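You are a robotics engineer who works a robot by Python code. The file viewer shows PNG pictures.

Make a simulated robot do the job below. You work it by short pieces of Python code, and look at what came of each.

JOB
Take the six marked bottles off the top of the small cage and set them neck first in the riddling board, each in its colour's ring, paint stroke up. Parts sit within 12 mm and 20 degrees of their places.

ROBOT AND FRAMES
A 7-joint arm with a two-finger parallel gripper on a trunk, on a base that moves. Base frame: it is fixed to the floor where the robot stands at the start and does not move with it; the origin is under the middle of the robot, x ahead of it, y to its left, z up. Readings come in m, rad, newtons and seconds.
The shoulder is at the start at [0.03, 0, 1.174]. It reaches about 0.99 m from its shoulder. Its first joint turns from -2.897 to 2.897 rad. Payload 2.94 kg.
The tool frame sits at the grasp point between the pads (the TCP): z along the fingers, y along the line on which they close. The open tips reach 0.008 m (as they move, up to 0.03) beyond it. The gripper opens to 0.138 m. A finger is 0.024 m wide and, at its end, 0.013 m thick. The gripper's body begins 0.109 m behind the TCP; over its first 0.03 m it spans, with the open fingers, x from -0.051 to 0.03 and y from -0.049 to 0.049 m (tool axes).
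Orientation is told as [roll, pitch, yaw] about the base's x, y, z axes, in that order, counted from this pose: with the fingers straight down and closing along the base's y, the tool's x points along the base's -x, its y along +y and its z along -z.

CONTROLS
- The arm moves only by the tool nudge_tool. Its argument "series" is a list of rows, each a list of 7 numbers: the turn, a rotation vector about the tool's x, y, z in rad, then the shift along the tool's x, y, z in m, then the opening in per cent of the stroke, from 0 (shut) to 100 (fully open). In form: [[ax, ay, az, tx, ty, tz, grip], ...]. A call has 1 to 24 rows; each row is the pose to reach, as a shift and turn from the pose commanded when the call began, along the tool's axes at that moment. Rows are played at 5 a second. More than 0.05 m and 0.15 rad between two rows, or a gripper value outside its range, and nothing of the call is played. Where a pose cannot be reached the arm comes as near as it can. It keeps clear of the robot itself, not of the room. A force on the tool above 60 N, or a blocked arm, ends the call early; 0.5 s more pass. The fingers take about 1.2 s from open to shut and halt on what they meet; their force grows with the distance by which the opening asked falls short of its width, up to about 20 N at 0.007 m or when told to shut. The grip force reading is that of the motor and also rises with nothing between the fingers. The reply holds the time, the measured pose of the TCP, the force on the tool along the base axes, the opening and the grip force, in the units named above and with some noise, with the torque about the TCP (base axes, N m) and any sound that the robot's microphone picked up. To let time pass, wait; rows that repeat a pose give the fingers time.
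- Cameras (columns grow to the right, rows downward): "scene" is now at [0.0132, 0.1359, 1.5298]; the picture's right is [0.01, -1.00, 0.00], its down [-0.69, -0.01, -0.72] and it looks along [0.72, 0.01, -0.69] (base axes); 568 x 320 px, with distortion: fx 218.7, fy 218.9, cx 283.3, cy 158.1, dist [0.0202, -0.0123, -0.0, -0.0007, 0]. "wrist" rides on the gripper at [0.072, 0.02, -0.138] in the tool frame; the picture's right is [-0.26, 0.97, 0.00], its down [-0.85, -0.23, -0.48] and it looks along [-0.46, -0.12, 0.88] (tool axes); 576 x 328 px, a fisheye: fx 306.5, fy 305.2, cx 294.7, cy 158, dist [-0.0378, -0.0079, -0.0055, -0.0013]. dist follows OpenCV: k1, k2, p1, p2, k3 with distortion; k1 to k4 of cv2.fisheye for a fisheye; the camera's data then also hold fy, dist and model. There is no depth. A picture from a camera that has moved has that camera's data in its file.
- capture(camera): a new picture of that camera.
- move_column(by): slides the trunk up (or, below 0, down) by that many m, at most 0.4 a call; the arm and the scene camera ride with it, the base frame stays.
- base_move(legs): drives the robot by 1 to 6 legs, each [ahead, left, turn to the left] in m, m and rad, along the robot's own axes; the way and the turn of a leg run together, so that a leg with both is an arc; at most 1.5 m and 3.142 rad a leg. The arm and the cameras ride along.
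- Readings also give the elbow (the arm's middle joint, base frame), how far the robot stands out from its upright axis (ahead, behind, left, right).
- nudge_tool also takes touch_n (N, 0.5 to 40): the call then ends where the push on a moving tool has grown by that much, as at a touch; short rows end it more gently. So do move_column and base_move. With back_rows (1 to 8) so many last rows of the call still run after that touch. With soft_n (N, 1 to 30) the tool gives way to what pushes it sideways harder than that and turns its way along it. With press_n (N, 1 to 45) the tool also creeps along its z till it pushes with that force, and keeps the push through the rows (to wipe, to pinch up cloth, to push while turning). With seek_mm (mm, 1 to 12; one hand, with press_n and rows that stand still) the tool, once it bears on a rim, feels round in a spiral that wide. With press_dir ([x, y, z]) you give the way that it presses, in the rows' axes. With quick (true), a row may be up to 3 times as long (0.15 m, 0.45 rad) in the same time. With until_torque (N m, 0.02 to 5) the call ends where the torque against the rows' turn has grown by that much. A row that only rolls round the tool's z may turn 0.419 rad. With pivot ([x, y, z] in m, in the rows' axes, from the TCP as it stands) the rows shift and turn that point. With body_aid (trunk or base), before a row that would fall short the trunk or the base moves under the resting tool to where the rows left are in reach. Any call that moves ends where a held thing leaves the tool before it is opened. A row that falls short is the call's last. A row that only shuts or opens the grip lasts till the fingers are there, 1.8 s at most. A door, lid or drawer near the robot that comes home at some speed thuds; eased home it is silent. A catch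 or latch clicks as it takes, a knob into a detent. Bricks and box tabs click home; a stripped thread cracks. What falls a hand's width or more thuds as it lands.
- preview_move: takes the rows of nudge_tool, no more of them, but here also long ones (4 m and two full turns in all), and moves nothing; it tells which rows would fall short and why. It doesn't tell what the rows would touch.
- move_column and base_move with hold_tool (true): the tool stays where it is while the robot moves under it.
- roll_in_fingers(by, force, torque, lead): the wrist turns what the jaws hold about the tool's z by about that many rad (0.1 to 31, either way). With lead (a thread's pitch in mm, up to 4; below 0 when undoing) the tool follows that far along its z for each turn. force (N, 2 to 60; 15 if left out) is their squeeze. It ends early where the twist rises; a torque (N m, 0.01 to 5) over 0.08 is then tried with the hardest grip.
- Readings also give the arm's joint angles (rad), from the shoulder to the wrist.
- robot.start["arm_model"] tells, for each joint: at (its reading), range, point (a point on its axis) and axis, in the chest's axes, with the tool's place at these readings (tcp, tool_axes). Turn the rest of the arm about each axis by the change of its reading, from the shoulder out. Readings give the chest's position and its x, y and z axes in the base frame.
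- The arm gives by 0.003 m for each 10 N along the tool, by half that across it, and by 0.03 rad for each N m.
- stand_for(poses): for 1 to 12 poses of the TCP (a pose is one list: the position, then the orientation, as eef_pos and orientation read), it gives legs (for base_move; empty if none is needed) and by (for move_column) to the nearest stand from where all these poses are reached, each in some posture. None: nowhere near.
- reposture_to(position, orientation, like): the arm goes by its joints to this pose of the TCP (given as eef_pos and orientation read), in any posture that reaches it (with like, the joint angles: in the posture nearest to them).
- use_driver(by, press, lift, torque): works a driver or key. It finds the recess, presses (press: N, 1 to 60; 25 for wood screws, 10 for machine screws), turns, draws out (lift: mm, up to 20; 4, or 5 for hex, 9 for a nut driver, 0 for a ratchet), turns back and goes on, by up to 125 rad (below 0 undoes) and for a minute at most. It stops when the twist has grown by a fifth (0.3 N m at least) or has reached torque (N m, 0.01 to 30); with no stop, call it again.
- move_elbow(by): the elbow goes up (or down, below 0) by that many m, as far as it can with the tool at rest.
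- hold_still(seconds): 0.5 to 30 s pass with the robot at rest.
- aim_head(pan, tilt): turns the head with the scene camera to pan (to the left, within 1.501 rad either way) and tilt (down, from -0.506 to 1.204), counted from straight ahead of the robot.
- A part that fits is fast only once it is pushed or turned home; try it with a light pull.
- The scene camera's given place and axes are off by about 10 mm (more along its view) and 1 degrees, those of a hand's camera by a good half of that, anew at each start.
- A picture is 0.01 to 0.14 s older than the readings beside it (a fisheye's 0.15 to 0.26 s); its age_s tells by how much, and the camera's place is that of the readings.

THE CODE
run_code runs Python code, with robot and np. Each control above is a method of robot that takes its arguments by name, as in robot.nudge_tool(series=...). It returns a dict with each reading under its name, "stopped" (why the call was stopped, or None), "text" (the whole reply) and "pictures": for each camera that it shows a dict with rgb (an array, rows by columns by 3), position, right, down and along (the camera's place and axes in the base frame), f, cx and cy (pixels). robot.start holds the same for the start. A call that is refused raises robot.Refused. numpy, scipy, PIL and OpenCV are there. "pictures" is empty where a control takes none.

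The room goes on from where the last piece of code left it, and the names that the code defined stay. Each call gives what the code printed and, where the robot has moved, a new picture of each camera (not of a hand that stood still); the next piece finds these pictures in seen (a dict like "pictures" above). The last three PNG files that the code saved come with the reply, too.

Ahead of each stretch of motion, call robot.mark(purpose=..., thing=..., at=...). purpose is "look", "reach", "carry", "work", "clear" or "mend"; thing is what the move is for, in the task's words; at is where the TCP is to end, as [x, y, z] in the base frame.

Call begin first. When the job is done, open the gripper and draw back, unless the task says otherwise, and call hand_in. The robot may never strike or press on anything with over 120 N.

Request:
begin()

```text
The code runs in /workdir/runs/start0.
time_s: 0.0
eef_pos: [0.2028, 0.3495, 1.1312]
orientation: [-0.002, 0.0, -0.001]
ft_force: [-0.4, 0.3, -0.2]
torque: [0.01, -0.02, -0.01]
grip_width: 0.1378
grip_force: 0.0
joint angles: [-0.328, 0.112, 0.834, 1.963, -0.093, 1.105, 1.203]
elbow: [0.0829, 0.0471, 1.5294]
trunk travel left (down, up): [-0.395, 0.059]
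robot x, y, heading: [0.0016, 0.0016, 0.001]
stands out: [0.283, 0.283, 0.442, 0.283]
chest position: [0.0009, -0.0006, 1.1756]
chest axes: [[1.0, 0.0, 0.0], [0.0, 1.0, 0.0], [0.0, 0.0, 1.0]]
head pan, tilt: [0.01, 0.764]
at 0 s; pictures: scene, wrist
```

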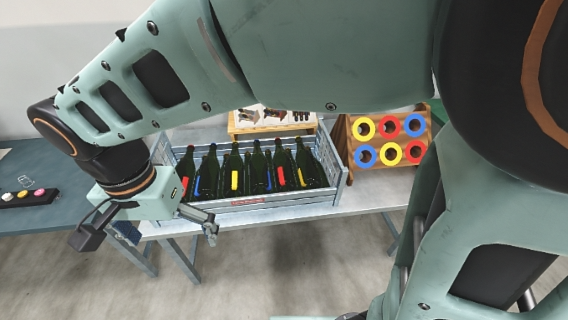

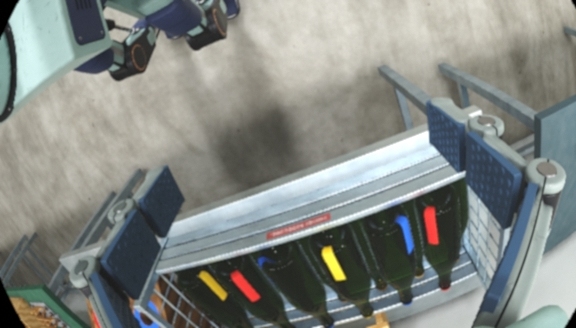

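```python
import cv2, pprint
from PIL import Image
s=robot.start
print({k:v for k,v in s.items() if k not in('pictures','text')})
for k,p in s['pictures'].items():
    print(k,{a:b for a,b in p.items() if a!='rgb'})
def up(p,name,box=None,k=3):
    im=p['rgb'] if isinstance(p,dict) else p
    if box: im=im[box[1]:box[3],box[0]:box[2]]
    Image.fromarray(cv2.resize(np.ascontiguousarray(im).astype(np.uint8),None,fx=k,fy=k,interpolation=cv2.INTER_CUBIC)).save(name)
up(s['pictures']['scene'],'a.png',(130,90,450,250),5)
up(s['pictures']['wrist'],'b.png',None,3)
```

```text
{'stopped': None, 'time_s': 0.0, 'eef_pos': [0.2028, 0.3495, 1.1312], 'orientation': [-0.002, 0.0, -0.001], 'ft_force': [-0.4, 0.3, -0.2], 'torque': [0.01, -0.02, -0.01], 'grip_width': 0.1378, 'grip_force': 0.0, 'joint angles': [-0.328, 0.112, 0.834, 1.963, -0.093, 1.105, 1.203], 'elbow': [0.0829, 0.0471, 1.5294], 'trunk travel left (down, up)': [-0.395, 0.059], 'robot x, y, heading': [0.0016, 0.0016, 0.001], 'stands out': [0.283, 0.283, 0.442, 0.283], 'chest position': [0.0009, -0.0006, 1.1756], 'chest axes': [[1.0, 0.0, 0.0], [0.0, 1.0, 0.0], [0.0, 0.0, 1.0]], 'head pan, tilt': [0.01, 0.764], 'arm_model': {'at': [-0.32865, 0.11118, 0.83497, 1.96332, -0.09233, 1.10532, 1.20201], 'range': [[-2.86234, 2.86234], [-1.46608, 2.05949], [-2.56563, 2.56563], [0.03491, 2.56563], [-2.86234, 2.86234], [-2.00713, 2.00713], [-3.00197, 3.00197]], 'point': [[0.03, 0.0, -0.14], [0.03, 0.0, 0.0], [0.0413, 0.0039, 0.1073], [0.0812, 0.0443, 0.3552], [0.1258, 0.1507, 0.3354], [0.2024, 0.3491, 0.2285], [0.2024, 0.3491, 0.1585]], 'axis': [[0.0, 0.0, -1.0], [-0.3227, 0.9465, 0.0], [0.105, 0.0358, 0.9938], [-0.9139, 0.3975, 0.0823], [0.3221, 0.8335, -0.449], [-0.9328, 0.3605, -0.0001], [0.0001, -0.0001, -1.0]], 'slides': [False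, False, False, False, False, False, False], 'tcp': [0.2024, 0.3491, -0.0435], 'tool_axes': [[-1.0, 0.0, -0.0001], [0.0, 1.0, -0.0001], [0.0001, -0.0001, -1.0]]}}
scene {'position': array([0.0132, 0.1359, 1.5298]), 'right': array([ 0.0103, -0.9999,  0.    ]), 'down': array([-0.6918, -0.0071, -0.722 ]), 'along': array([ 0.722 ,  0.0074, -0.6919]), 'f': 218.7, 'cx': 283.3, 'cy': 158.1, 'fy': 218.9, 'dist': array([ 0.0202, -0.0123, -0.    , -0.0007,  0.    ]), 'model': 'radial', 'age_s': 0.034}
wrist {'position': array([0.1321, 0.3683, 1.2682]), 'right': array([2.614e-01, 9.653e-01, 3.000e-04]), 'down': array([ 0.8485, -0.2299,  0.4766]), 'along': array([ 0.4601, -0.1243, -0.8791]), 'f': 306.5, 'cx': 294.7, 'cy': 158.0, 'fy': 305.2, 'dist': array([-0.0378, -0.0079, -0.0055, -0.0013]), 'model': 'fisheye', 'age_s': 0.231}
at 0 s; pictures: a.png, b.png
```

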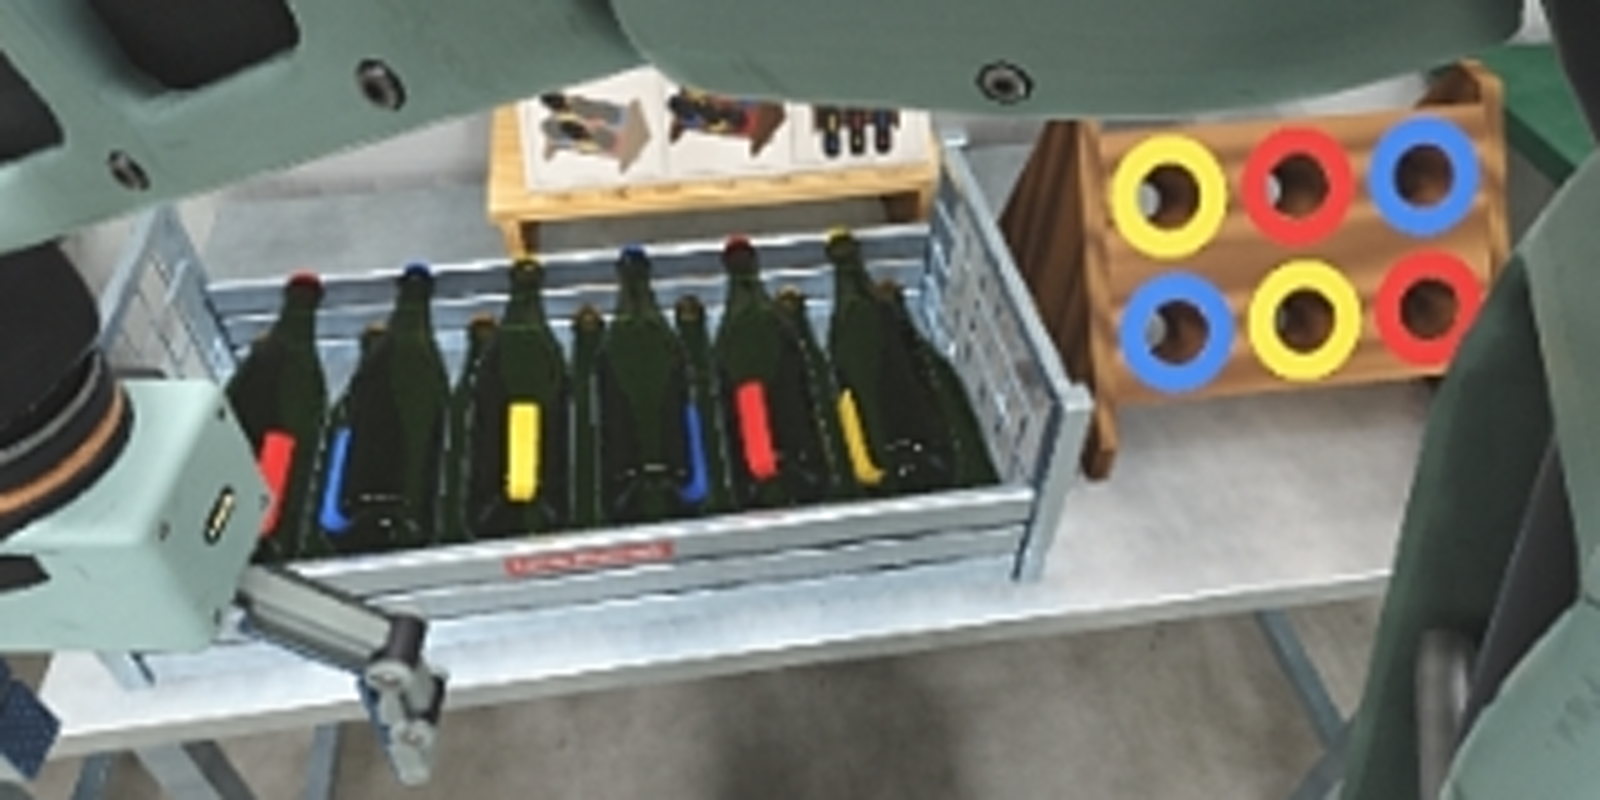

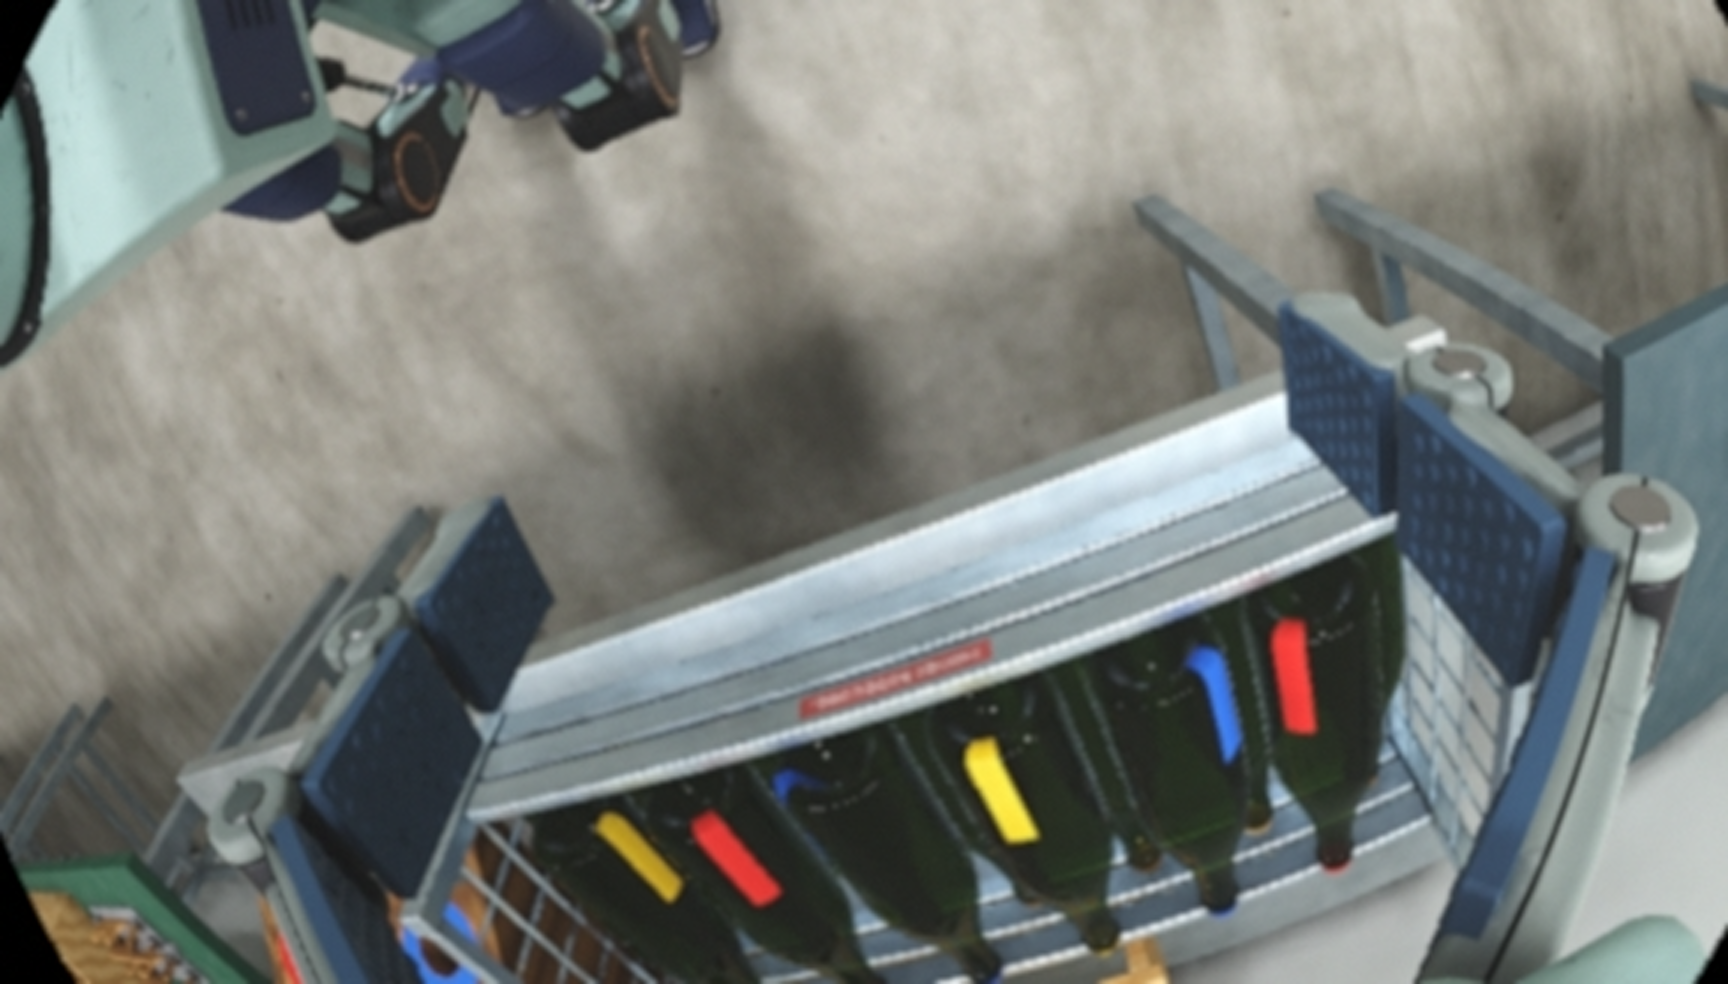

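```python
from scipy.spatial.transform import Rotation as Rot
from scipy.optimize import least_squares
np.set_printoptions(precision=4,suppress=True,linewidth=160)
def camR(p):
    M=np.stack([p['right'],p['down'],p['along']],1).astype(float)
    U,_,Vt=np.linalg.svd(M); return U@Vt
def K(p): return np.array([[p['f'],0,p['cx']],[0,p.get('fy',p['f']),p['cy']],[0,0,1.]])
def ray(p,uv):
    uv=np.array(uv,float).reshape(-1,1,2)
    if p['model']=='fisheye': n=cv2.fisheye.undistortPoints(uv,K(p),np.array(p['dist'],float))
    else: n=cv2.undistortPoints(uv,K(p),np.array(p['dist'],float))
    n=n.reshape(-1,2); d=np.c_[n,np.ones(len(n))]@camR(p).T
    d/=np.linalg.norm(d,axis=1)[:,None]
    return d if len(d)>1 else d[0]
def proj(p,X):
    X=np.array(X,float).reshape(-1,3); c=(X-p['position'])@camR(p)
    if p['model']=='fisheye':
        r=np.hypot(c[:,0],c[:,1]); th=np.arctan2(r,c[:,2]); k=p['dist']
        td=th*(1+k[0]*th**2+k[1]*th**4+k[2]*th**6+k[3]*th**8)
        x=td*c[:,0]/np.maximum(r,1e-9); y=td*c[:,1]/np.maximum(r,1e-9)
    else:
        a=c[:,0]/c[:,2]; b=c[:,1]/c[:,2]; r2=a*a+b*b; k1,k2,p1,p2,k3=p['dist']
        g=1+k1*r2+k2*r2**2+k3*r2**3
        x=a*g+2*p1*a*b+p2*(r2+2*a*a); y=b*g+p1*(r2+2*b*b)+2*p2*a*b
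    o=np.c_[p['f']*x+p['cx'],p['fy']*y+p['cy']]
    return o if len(o)>1 else o[0]
def tri(obs):
    A=np.zeros((3,3));b=np.zeros(3)
    for p,uv in obs:
        d=ray(p,uv);M=np.eye(3)-np.outer(d,d);A+=M;b+=M@p['position']
    X=np.linalg.solve(A,b)
    return X,[np.round(proj(p,X)-uv,1) for p,uv in obs]
def onz(p,uv,z):
    d=ray(p,uv);return p['position']+d*(z-p['position'][2])/d[2]
def cap(name,n=6):
    ps=[robot.capture(camera=name)['pictures'][name] for i in range(n)]
    p=dict(ps[-1]);p['rgb']=np.mean([q['rgb'].astype(float) for q in ps],0).round().astype(np.uint8)
    for k in('position','right','down','along'): p[k]=np.mean([q[k] for q in ps],0)
    return p
def gam(im,g=0.55): return (255*(im/255.)**g).astype(np.uint8)
S0=cap('scene');W0=cap('wrist')
print({a:b for a,b in S0.items() if a!='rgb'})
up(gam(S0['rgb']),'a.png',(160,125,360,215),8)
up(S0['rgb'],'b.png',(220,95,440,195),7)
up(gam(W0['rgb']),'c.png',(150,150,490,328),5)
```

```text
{'position': array([0.0132, 0.1359, 1.5298]), 'right': array([ 0.0103, -0.9999,  0.    ]), 'down': array([-0.6918, -0.0071, -0.722 ]), 'along': array([ 0.722 ,  0.0074, -0.6919]), 'f': 218.7, 'cx': 283.3, 'cy': 158.1, 'fy': 218.9, 'dist': array([ 0.0202, -0.0123, -0.    , -0.0007,  0.    ]), 'model': 'radial', 'age_s': 0.034}
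at 0 s; pictures: a.png, b.png, c.png
```

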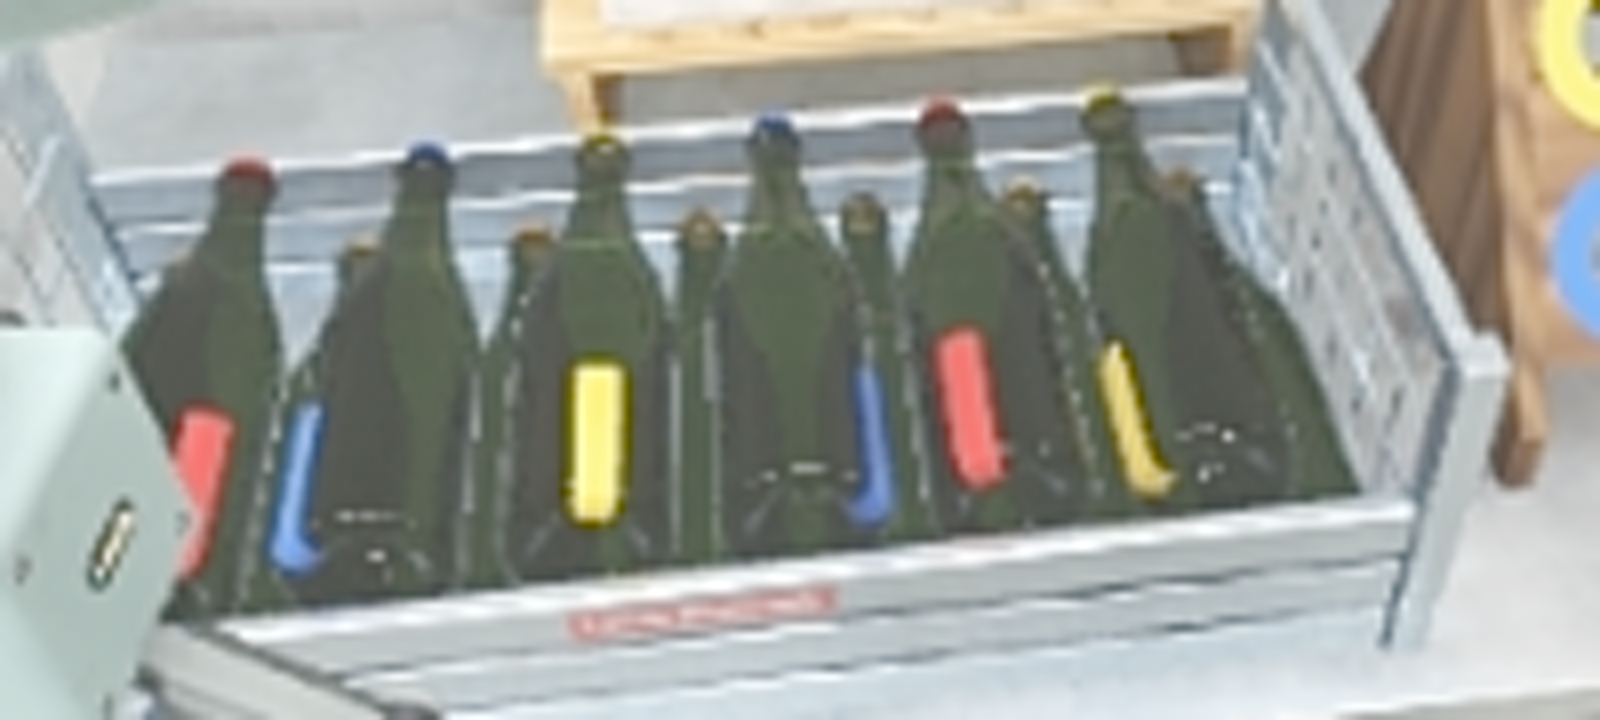

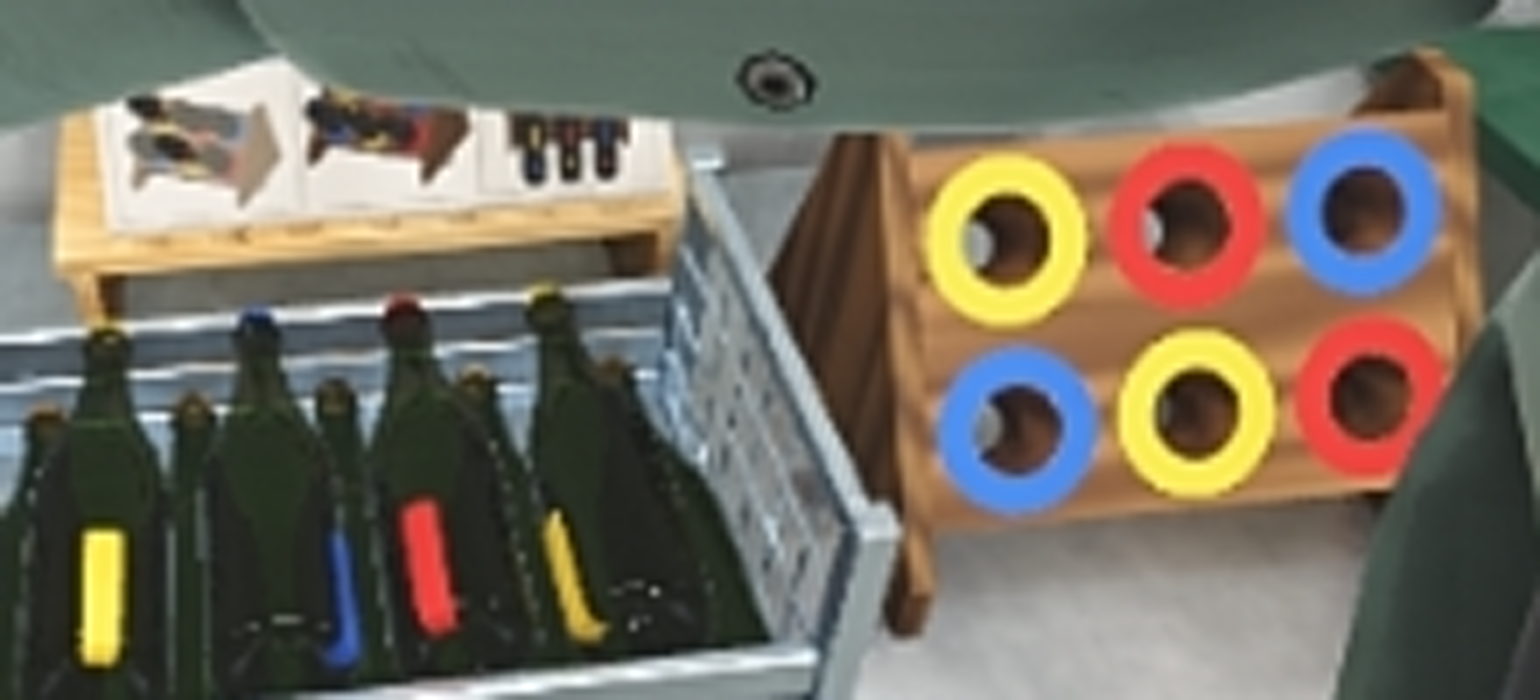

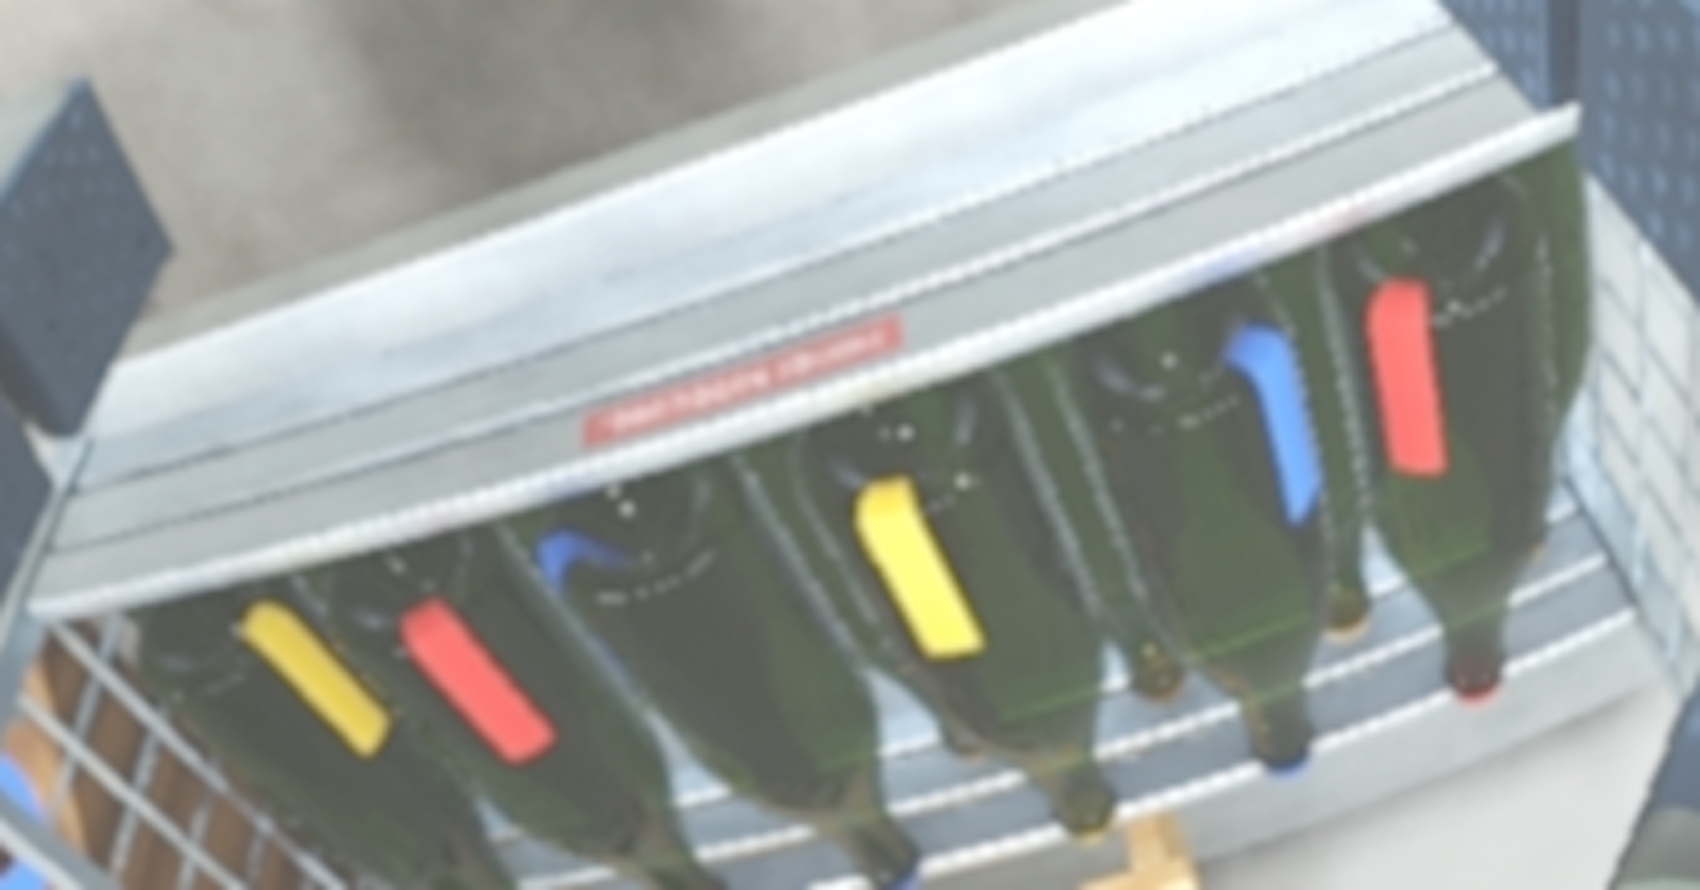

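```python
sa=lambda x,y:(160+(x+.5)/8-.5,125+(y+.5)/8-.5)
sb=lambda x,y:(220+(x+.5)/7-.5,95+(y+.5)/7-.5)
wc=lambda x,y:(150+(x+.5)/5-.5,150+(y+.5)/5-.5)
P={'cap1':((247,170),(1474,692)),'cap2':((428,153),(1286,764)),'cap3':((604,143),(1090,828)),
's1far':((208,413),(1420,472)),'s3far':((600,364),(955,654)),'s3near':((596,520),(882,482)),'s5far':((958,331),(533,752)),'s5near':((982,486),(425,603)),
's6far':((1112,345),(380,738)),'s2far':((310,405),(1308,510)),'labL':((572,628),(900,332)),'labR':((838,600),(584,432)),'railR':((1412,508),(32,608))}
for k,(a,b) in P.items(): print(k,*tri([(S0,sa(*a)),(W0,wc(*b))]))
```

```text
cap1 [0.7625 0.5628 0.8848] [array([-0.1, -0.1]), array([-0.2, -0.1])]
cap2 [0.7865 0.4684 0.8784] [array([-0.1, -0.1]), array([-0.3, -0.2])]
cap3 [0.7949 0.3688 0.8813] [array([-0.3, -0.4]), array([-0.6, -0.5])]
s1far [0.5712 0.5178 0.8962] [array([-0.2, -0.2]), array([-0.4, -0.3])]
s3far [0.5935 0.3315 0.9089] [array([-0.1, -0.2]), array([-0.4, -0.4])]
s3near [0.5119 0.3217 0.8906] [array([-0., -0.]), array([-0. , -0.1])]
s5far [0.614  0.1577 0.911 ] [array([0., 0.]), array([0. , 0.1])]
s5near [0.5275 0.1449 0.898 ] [array([-0., -0.]), array([-0. , -0.1])]
s6far [0.6267 0.0798 0.887 ] [array([0.1, 0.3]), array([0.3, 0.5])]
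s2far [0.5833 0.4743 0.8887] [array([-0.1, -0.2]), array([-0.3, -0.3])]
labL [0.4893 0.3371 0.8383] [array([-0. , -0.1]), array([-0.1, -0.2])]
labR [0.502  0.2128 0.8441] [array([-0. , -0.1]), array([-0.1, -0.1])]
railR [ 0.5374 -0.0597  0.8707] [array([0.1, 0.2]), array([0.1, 0.3])]
at 0 s; pictures: none, as the robot has not moved
```

```python
from scipy.ndimage import map_coordinates, gaussian_filter1d
def samp(im,pts):
    pts=np.asarray(pts,float)
    return np.stack([map_coordinates(im[...,c].astype(float),[pts[...,1],pts[...,0]],order=3,mode='nearest') for c in range(3)],-1)
def ring_edges(im,c,r_in,r_out,n=48):
    ins=[];outs=[]
    rm=(r_in+r_out)/2
    A=np.linspace(0,2*np.pi,n,endpoint=False)
    D=np.c_[np.cos(A),np.sin(A)]
    col=np.median(samp(im,np.array(c)+rm*D),0)
    rr=np.arange(0,r_out*1.45,0.1)
    V=samp(im,np.array(c)+rr[None,:,None]*D[:,None,:])
    for d,v in zip(D,V):
        dist=np.linalg.norm(v-col,axis=1); g=gaussian_filter1d(dist,4,order=1)
        m=(rr>r_in*.6)&(rr<rm); ins.append(c+d*rr[m][np.argmin(g[m])])
        m=(rr>rm)&(rr<r_out*1.2); outs.append(c+d*rr[m][np.argmax(g[m])])
    return np.array(ins),np.array(outs)
cs={(0,1):sb(1006,240),(1,1):sb(1187,225),(2,1):sb(1364,210),(0,0):sb(1018,430),(1,0):sb(1197,412),(2,0):sb(1372,397)}
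E0={k:ring_edges(S0['rgb'],np.array(c),6.3,11.7) for k,c in cs.items()}
def bframe(yaw,tilt):
    f=np.array([np.cos(yaw),np.sin(yaw),0]);r=np.array([np.sin(yaw),-np.cos(yaw),0]);z=np.array([0,0,1.])
    n=f*np.cos(tilt)-z*np.sin(tilt); u=f*np.sin(tilt)+z*np.cos(tilt)
    return r,u,n
def res(x,dist0=1.0):
    yaw,tilt,u0,v0,px,py,ri,ro=x
    r,u,n=bframe(yaw,tilt); O=S0['position']+dist0*ray(S0,(u0,v0)); out=[]
    for (i,j),(a,b) in E0.items():
        C=O+r*px*i+u*py*j
        for e,R in((a,ri),(b,ro)):
            d=ray(S0,e);X=S0['position']+d*((C-S0['position'])@n/(d@n))[:,None]
            out.append(np.linalg.norm(X-C,axis=1)-R)
    return np.concatenate(out)*1000
f=least_squares(res,[.15,.5,*cs[(0,0)],.11,.12,.027,.05],loss='cauchy',f_scale=0.7)
print(np.degrees(f.x[:2]),f.x[2:],np.median(abs(f.fun)))
print(S0['position']+ray(S0,f.x[2:4]))
print('blue',tri([(S0,f.x[2:4]),(W0,(441/3,950/3))]))
for z in(.72,.74,.76,.78):
    print(z,'cagefoot',onz(S0,sa(1405,647),z),'boardfoot',onz(S0,sb(905,636),z),'table',onz(S0,(130+60/5,90+738/5),z),onz(S0,(130+1380/5,90+570/5),z),onz(W0,(1280/3,395/3),z),onz(W0,(530/3,660/3),z))
print(onz(S0,sa(1478,355),1.0),onz(S0,sa(1478,355),.97))
up(gam(W0['rgb'],.8),'a.png',(50,150,210,328),7)
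up(gam(W0['rgb'],.8),'b.png',(410,85,576,328),6)
up(gam(S0['rgb'],.8),'c.png',(50,150,240,270),8)
```

```text
[ 8.1287 40.0906] [364.9083 156.0359   0.1149   0.1156   0.0273   0.051 ] 0.46631883736927315
[ 0.6994 -0.2061  0.8878]
blue (array([ 0.7057, -0.2081,  0.8841]), [array([-0.1, -0.4]), array([-0.3, -0.5])])
0.72 cagefoot [ 0.5625 -0.0848  0.72  ] boardfoot [ 0.6748 -0.1674  0.72  ] table [0.4098 0.6848 0.72  ] [ 0.5739 -0.3952  0.72  ] [0.4305 0.5735 0.72  ] [ 0.5123 -0.0387  0.72  ]
0.74 cagefoot [ 0.5489 -0.0794  0.74  ] boardfoot [ 0.6585 -0.1599  0.74  ] table [0.4    0.6713 0.74  ] [ 0.56   -0.3821  0.74  ] [0.4196 0.566  0.74  ] [ 0.4984 -0.0238  0.74  ]
0.76 cagefoot [ 0.5354 -0.0739  0.76  ] boardfoot [ 0.6422 -0.1524  0.76  ] table [0.3902 0.6577 0.76  ] [ 0.5462 -0.369   0.76  ] [0.4087 0.5585 0.76  ] [ 0.4845 -0.009   0.76  ]
0.78 cagefoot [ 0.5218 -0.0685  0.78  ] boardfoot [ 0.6258 -0.1449  0.78  ] table [0.3804 0.6441 0.78  ] [ 0.5323 -0.3559  0.78  ] [0.3978 0.551  0.78  ] [0.4707 0.0059 0.78  ]
[ 0.5161 -0.0619  1.    ] [ 0.5446 -0.0731  0.97  ]
at 0 s; pictures: a.png, b.png, c.png
```

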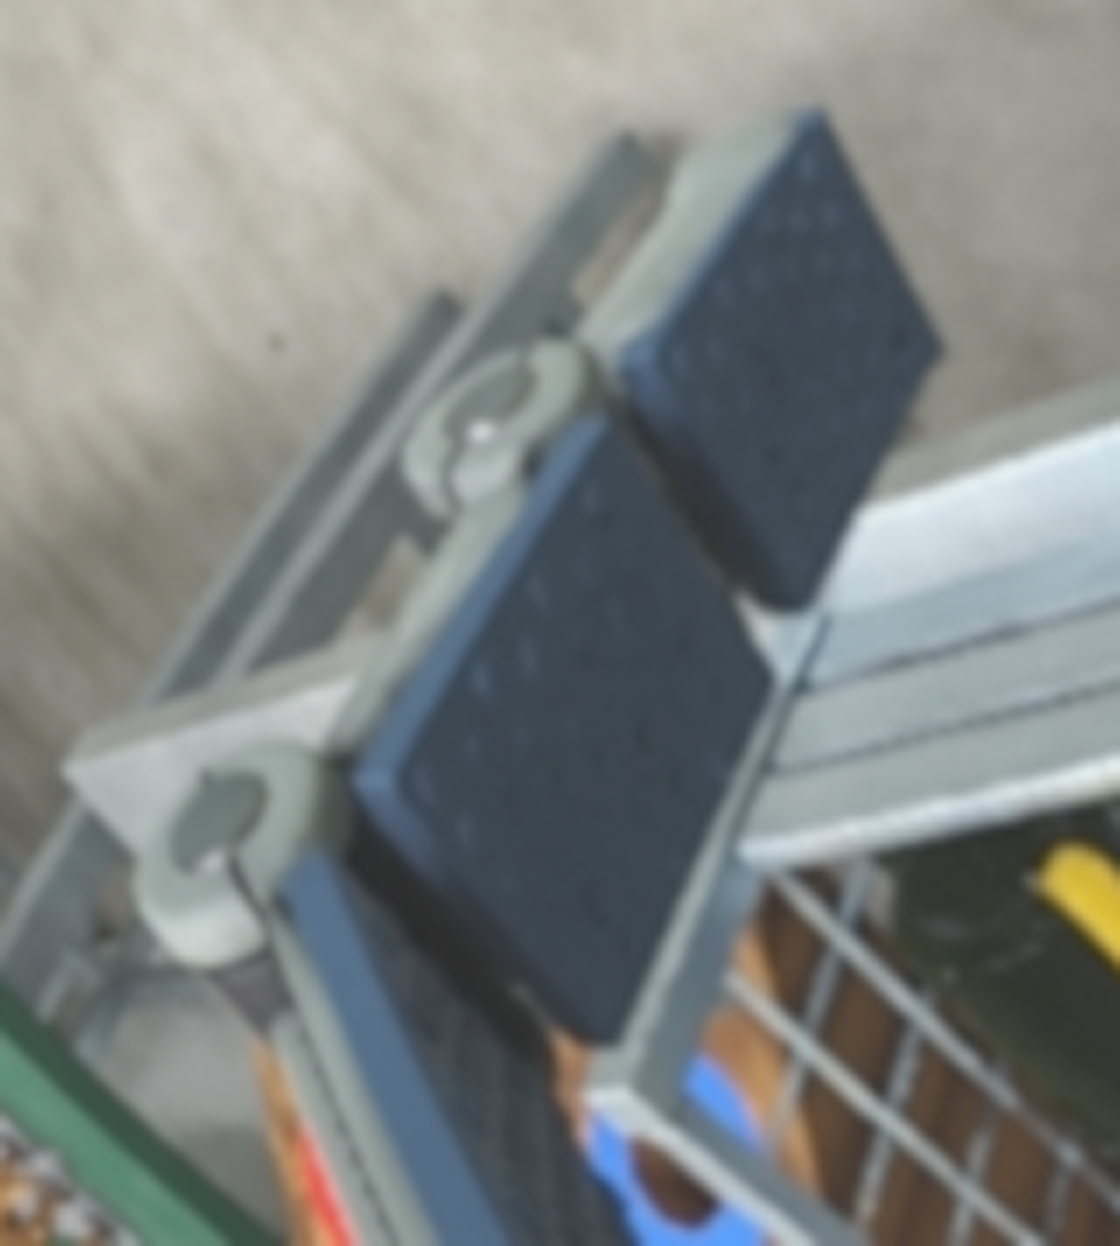

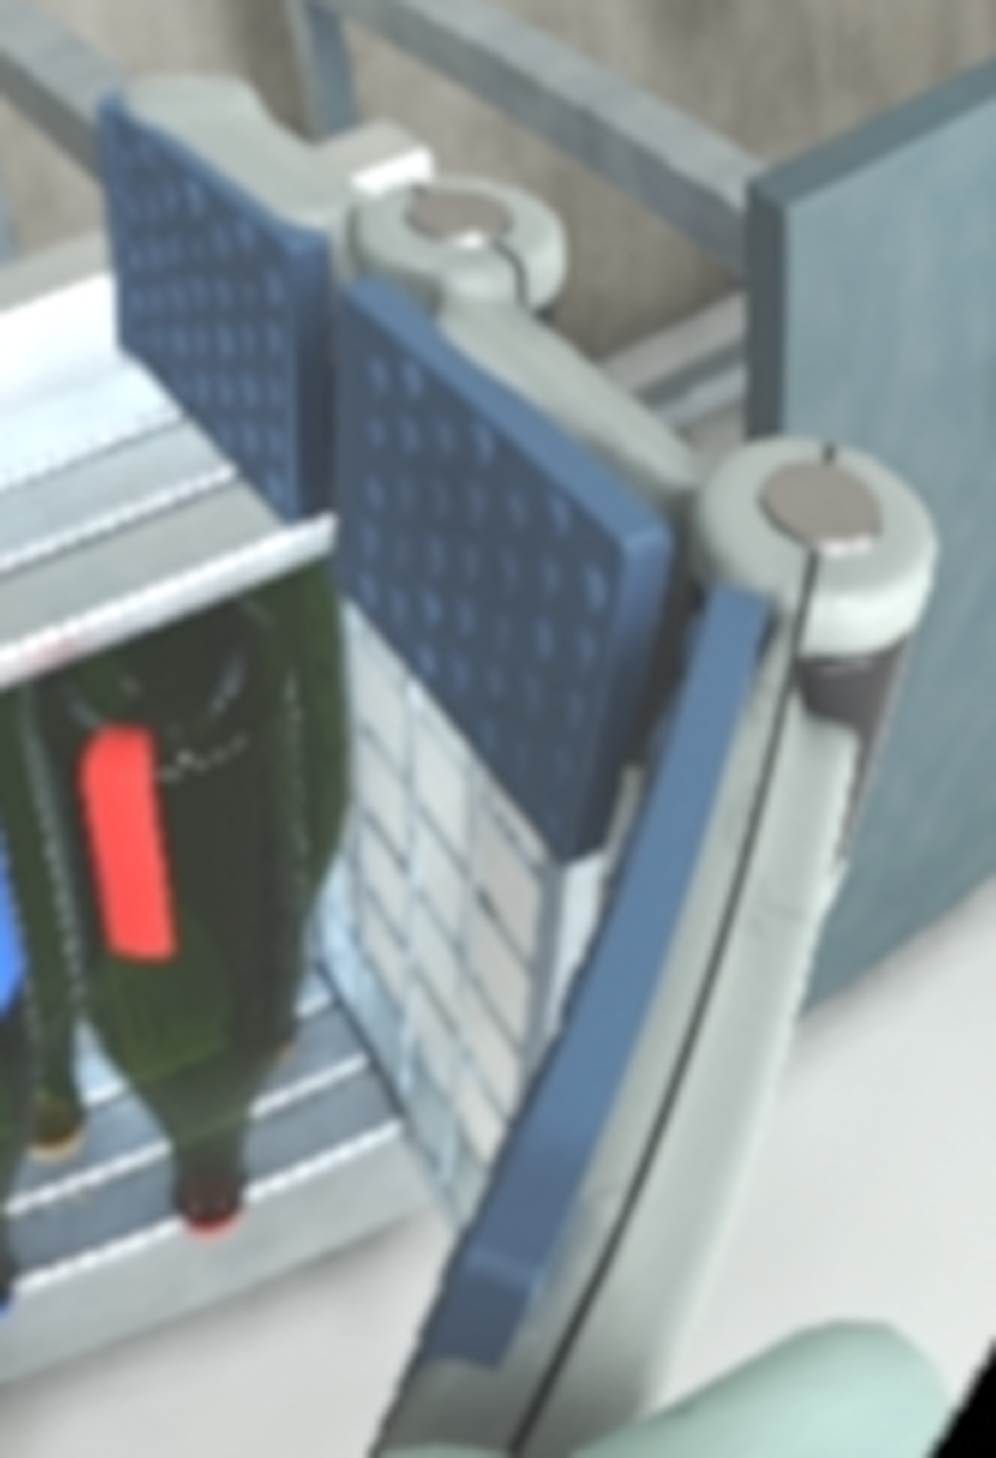

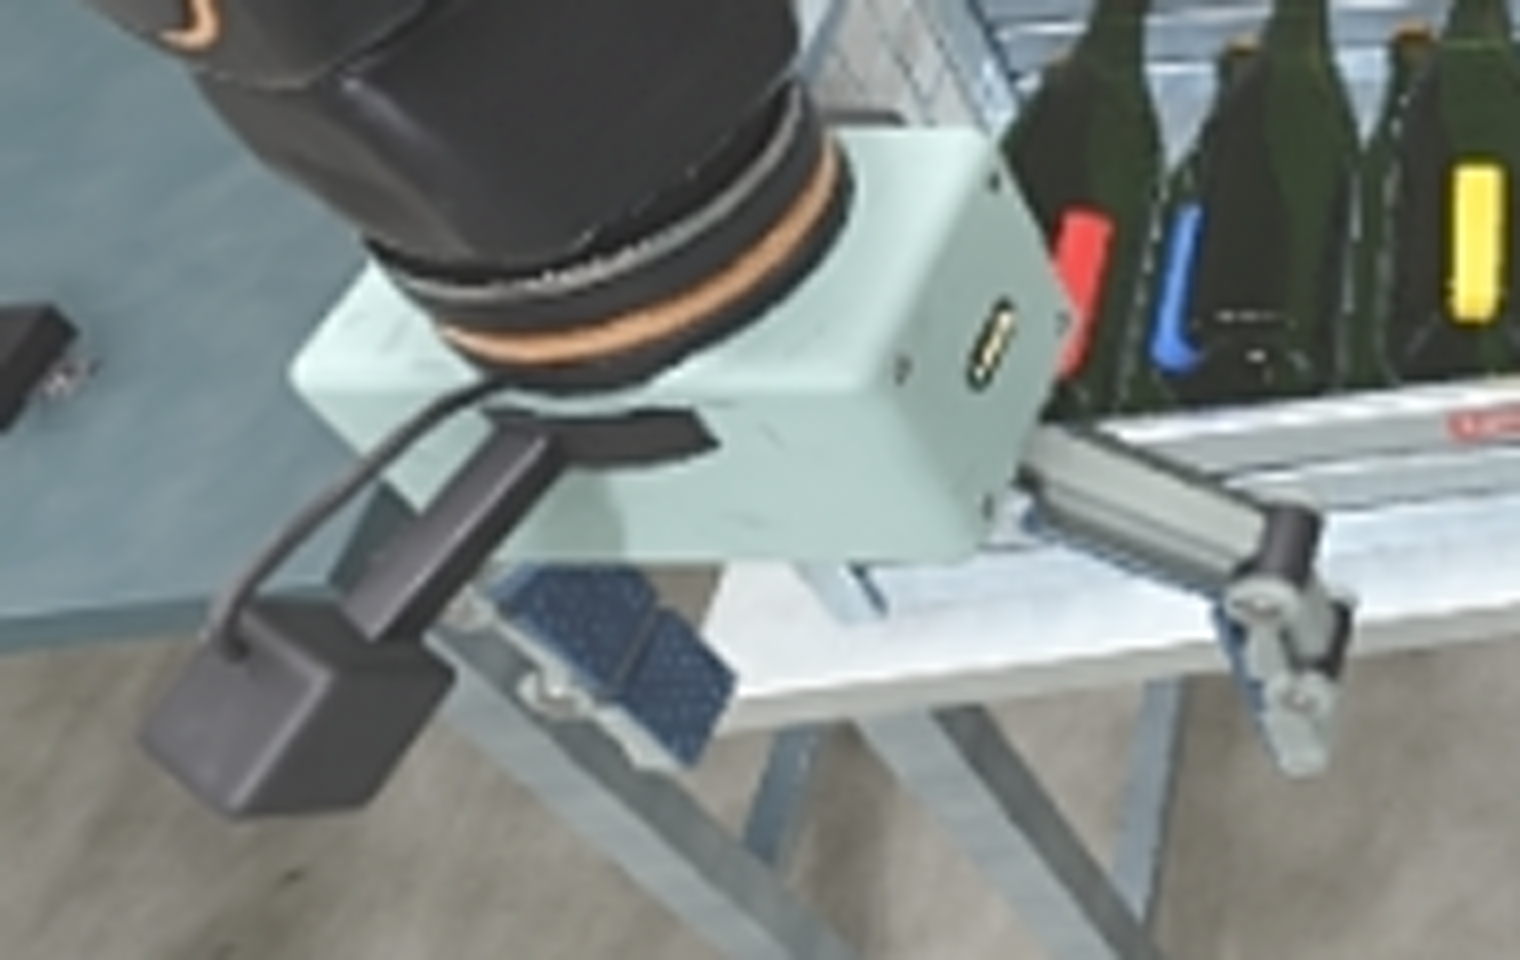

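```python
AM=s['arm_model']; AP=np.array(AM['point']);AA=np.array(AM['axis']);AA/=np.linalg.norm(AA,axis=1)[:,None];AT=np.array(AM['at']);RNG=np.array(AM['range'])
R0=np.diag([-1.,1,-1])
def rv(v): return Rot.from_rotvec(v).as_matrix()
def ori2R(o): return Rot.from_euler('xyz',o).as_matrix()@R0
def R2ori(R): return Rot.from_matrix(R@R0.T).as_euler('xyz')
def fk(q):
    R=np.eye(3);t=np.zeros(3);pts=[];axs=[]
    for i in range(7):
        pts.append(R@AP[i]+t);axs.append(R@AA[i])
        Ri=rv(AA[i]*(q[i]-AT[i])); t=t+R@(AP[i]-Ri@AP[i]);R=R@Ri
    return R@np.array(AM['tcp'])+t,R@R0,np.array(pts),np.array(axs)
def ik(p,R,q,n=60):
    q=np.array(q,float)
    for _ in range(n):
        a,B,pts,axs=fk(q); e=np.r_[p-a,0.3*Rot.from_matrix(R@B.T).as_rotvec()]
        if np.linalg.norm(e)<1e-4:break
        J=np.r_[np.cross(axs,a-pts).T,0.3*axs.T]
        dq=J.T@np.linalg.solve(J@J.T+1e-4*np.eye(6),e); dq*=min(1,.2/abs(dq).max())
        q=np.clip(q+dq,RNG[:,0],RNG[:,1])
    return q,np.linalg.norm(e)
Z=np.array([0,0,1.])
def graspR(a,alpha,lean):
    # a: bottle axis base->neck ; lean>0: hand leans to the left
    a=a/np.linalg.norm(a); l=np.cross(Z,a);l/=np.linalg.norm(l);u=np.cross(a,l)
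    al,le=np.radians([alpha,lean]); u2=u*np.cos(le)+l*np.sin(le); l2=l*np.cos(le)-u*np.sin(le)
    z=a*np.cos(al)-u2*np.sin(al); return np.stack([np.cross(l2,z),l2,z],1)
yw=np.radians(9);fw=np.array([np.cos(yw),np.sin(yw),0]);lf=np.cross(Z,fw)
cap3=np.array([.796,.369,.875]); G={i:cap3-0.185*fw+lf*0.098*(3-i) for i in range(1,7)}
r_,u_,n_=bframe(f.x[0],f.x[1]);O=np.array([.70,-.207,.887])
H={(i,j):O+r_*.115*i+u_*.115*j for i in range(3) for j in range(2)}
plan=[(2,(0,0),-65),(6,(1,0),-65),(5,(2,0),-25),(4,(2,1),60),(1,(1,1),18),(3,(0,1),5)]
for al in(50,60):
  for b in([0,0],[.06,.02],[.1,0],[.1,.04]):
    sh=np.array([b[0]+.03,b[1],1.175]);o=[]
    for i,h,le in plan:
        R=graspR(fw,al,0);o.append(np.linalg.norm(G[i]-R[:,2]*.29-sh))
        R=graspR(n_,al,le);o.append(np.linalg.norm(H[h]-n_*.075-R[:,2]*.29-sh))
    print(al,b,np.round(o,3))
poses=[]
for i,h,le in plan:
    R=graspR(fw,60,0);poses.append([*(G[i]-R[:,2]*.018),*R2ori(R)])
    R=graspR(n_,60,le);poses.append([*(H[h]-n_*.075-R[:,2]*.018),*R2ori(R)])
print(robot.stand_for(poses=[[float(v) for v in p] for p in poses])['text'])
```

```text
50 [0, 0] [0.565 0.706 0.452 0.791 0.452 0.841 0.473 0.673 0.63  0.743 0.512 0.722]
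50 [0.06, 0.02] [0.511 0.672 0.393 0.763 0.39  0.81  0.412 0.626 0.58  0.695 0.454 0.671]
50 [0.1, 0] [0.503 0.629 0.354 0.722 0.359 0.767 0.388 0.582 0.577 0.651 0.438 0.628]
50 [0.1, 0.04] [0.471 0.657 0.354 0.752 0.348 0.796 0.368 0.6   0.542 0.668 0.411 0.641]
60 [0, 0] [0.595 0.753 0.489 0.838 0.489 0.883 0.508 0.696 0.657 0.781 0.545 0.766]
60 [0.06, 0.02] [0.539 0.719 0.429 0.809 0.426 0.85  0.446 0.646 0.605 0.732 0.485 0.714]
60 [0.1, 0] [0.529 0.676 0.39  0.767 0.394 0.807 0.421 0.602 0.599 0.688 0.468 0.67 ]
60 [0.1, 0.04] [0.498 0.703 0.389 0.797 0.383 0.834 0.402 0.618 0.566 0.703 0.442 0.682]
legs: [[0.225, -0.075, 0.0]]
by: 0.0
at 0 s; pictures: scene, wrist
```

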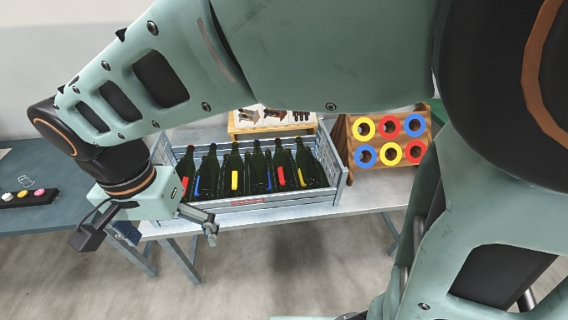

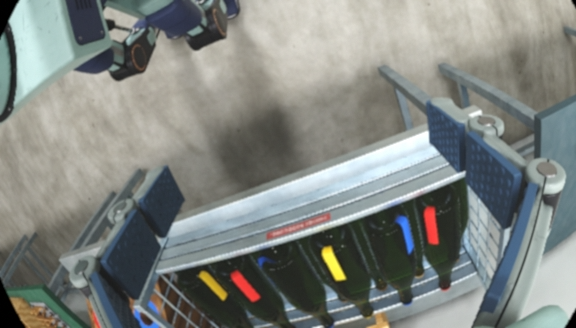

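```python
plan=[(2,0,(0,0),-65),(6,0,(1,0),-65),(1,-14,(2,0),4),(4,0,(2,1),60),(5,14,(1,1),-11),(3,-5,(0,1),0)]
for al in(55,60):
  for b in([.15,-.08],[.17,-.1],[.17,-.13],[.15,-.13],[.13,-.16]):
    sh=np.array([b[0]+.03,b[1],1.175]);o=[]
    for i,lp,h,le in plan:
        R=graspR(fw,al,lp);o.append(np.linalg.norm(G[i]-R[:,2]*.29-sh))
        R=graspR(n_,al,le);o.append(np.linalg.norm(H[h]-n_*.075-R[:,2]*.29-sh))
    print(al,b,np.round(o,3))
print('table legs on floor',onz(S0,(197,282),0),onz(S0,(152,276),0),onz(S0,(390,254),0),onz(W0,(1145/3,205/3),0),onz(W0,(420/3,510/3),0))
up(gam(S0['rgb'],.8),'a.png',None,3)
```

```text
55 [0.15, -0.08] [0.556 0.563 0.337 0.652 0.59  0.623 0.416 0.516 0.394 0.66  0.467 0.591]
55 [0.17, -0.1] [0.565 0.535 0.326 0.624 0.6   0.596 0.418 0.491 0.394 0.633 0.472 0.568]
55 [0.17, -0.13] [0.592 0.517 0.338 0.603 0.628 0.58  0.441 0.484 0.415 0.622 0.497 0.564]
55 [0.15, -0.13] [0.601 0.533 0.356 0.617 0.635 0.597 0.453 0.503 0.429 0.64  0.507 0.583]
55 [0.13, -0.16] [0.636 0.533 0.387 0.612 0.67  0.601 0.489 0.517 0.464 0.648 0.543 0.599]
60 [0.15, -0.08] [0.568 0.586 0.356 0.675 0.598 0.642 0.431 0.529 0.412 0.681 0.479 0.613]
60 [0.17, -0.1] [0.576 0.559 0.344 0.647 0.607 0.614 0.432 0.505 0.411 0.655 0.484 0.59 ]
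60 [0.17, -0.13] [0.603 0.54  0.356 0.626 0.635 0.599 0.455 0.498 0.432 0.643 0.508 0.586]
60 [0.15, -0.13] [0.612 0.557 0.374 0.64  0.643 0.617 0.468 0.518 0.446 0.662 0.52  0.606]
60 [0.13, -0.16] [0.647 0.557 0.405 0.636 0.678 0.621 0.503 0.533 0.481 0.671 0.555 0.623]
table legs on floor [0.4721 0.6862 0.    ] [0.5052 0.9855 0.    ] [ 0.6601 -0.5954  0.    ] [0.4689 0.6644 0.    ] [ 0.6503 -0.6284  0.    ]
at 0 s; pictures: a.png
```

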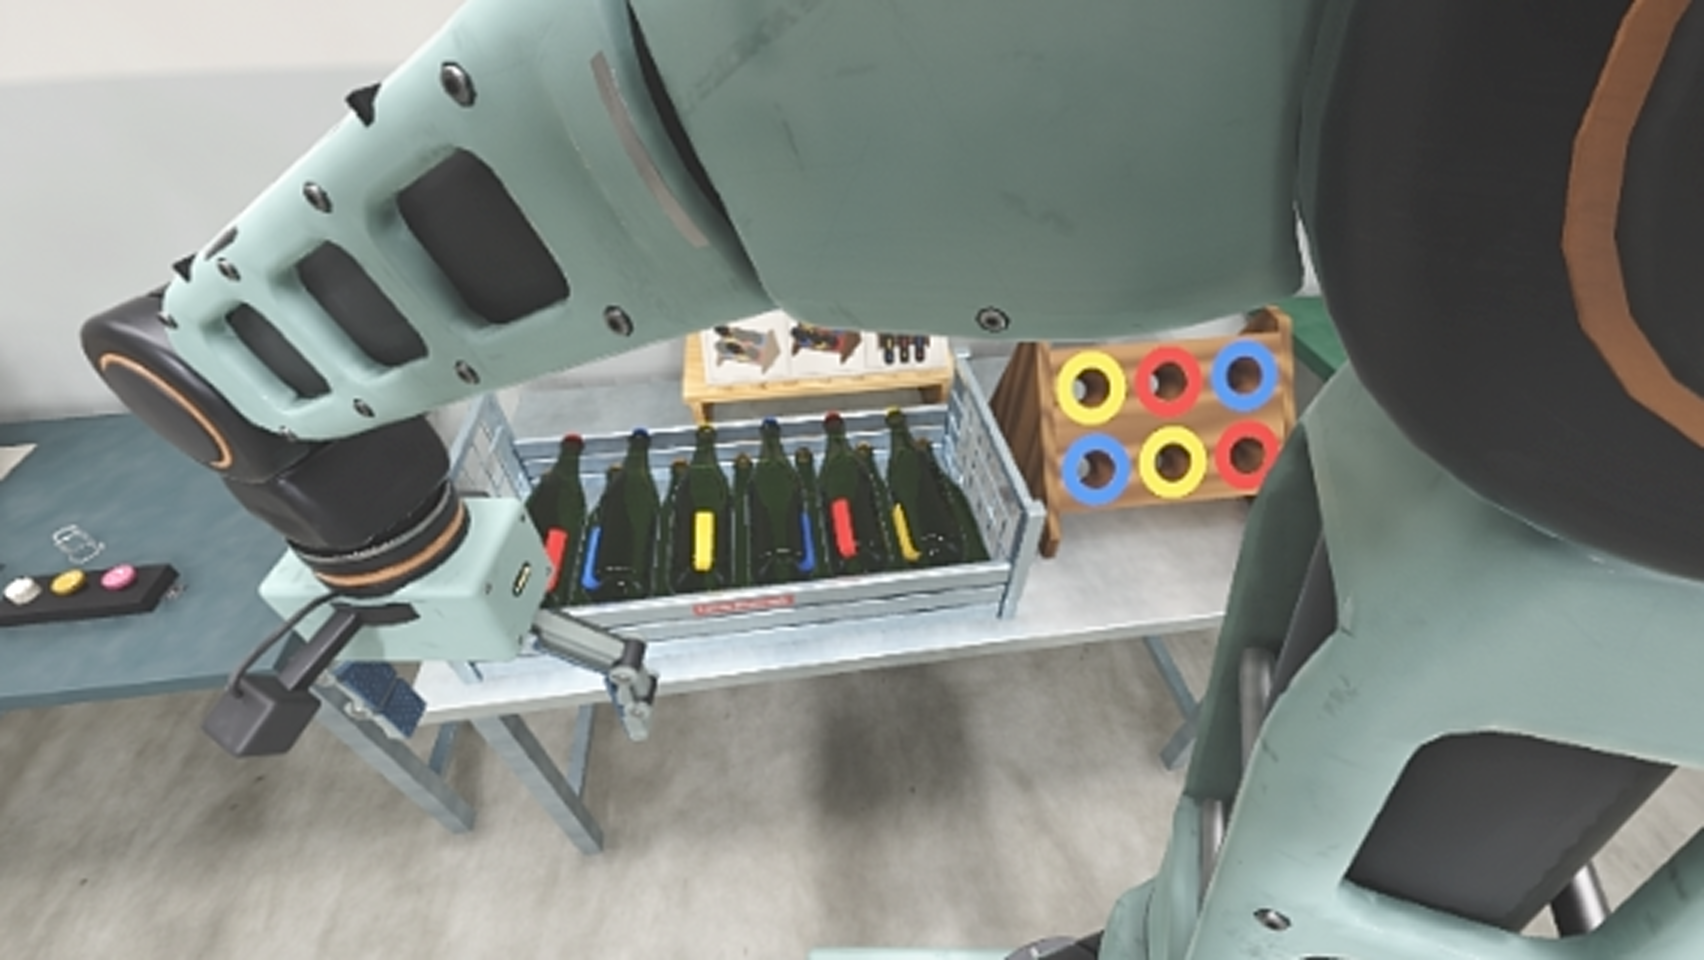

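```python
def show(r):
    print({k:r[k] for k in('stopped','time_s','eef_pos','orientation','ft_force','torque','grip_width','grip_force','joint angles','elbow','chest position') if k in r})
    ex={k:v for k,v in r.items() if k not in s}
    if ex: print('extra',ex)
robot.mark(purpose='reach',thing='marked bottles in the small cage',at=[0.314,0.257,1.131])
last=robot.base_move(legs=[[0.158,-0.135,0.155]])
print(last['text'])
S1=cap('scene');W1=cap('wrist')
up(gam(S1['rgb'],.8),'a.png',None,3);up(gam(W1['rgb'],.7),'b.png',None,3)
```

```text
time_s: 1.7
eef_pos: [0.3152, 0.2509, 1.1308]
orientation: [0.002, 0.002, 0.155]
ft_force: [0.8, -0.7, 1.0]
torque: [0.02, 0.04, 0.01]
grip_width: 0.1378
grip_force: 0.1
joint angles: [-0.328, 0.11, 0.834, 1.963, -0.091, 1.105, 1.201]
elbow: [0.2395, -0.0663, 1.5301]
trunk travel left (down, up): [-0.395, 0.059]
robot x, y, heading: [0.167, -0.1215, 0.153]
stands out: [0.283, 0.283, 0.441, 0.283]
chest position: [0.1696, -0.1248, 1.1745]
chest axes: [[0.9879, 0.1548, -0.0008], [-0.1548, 0.9879, 0.0007], [0.0009, -0.0006, 1.0]]
head pan, tilt: [0.01, 0.764]
at 2 s; pictures: scene, wrist, a.png, b.png
```

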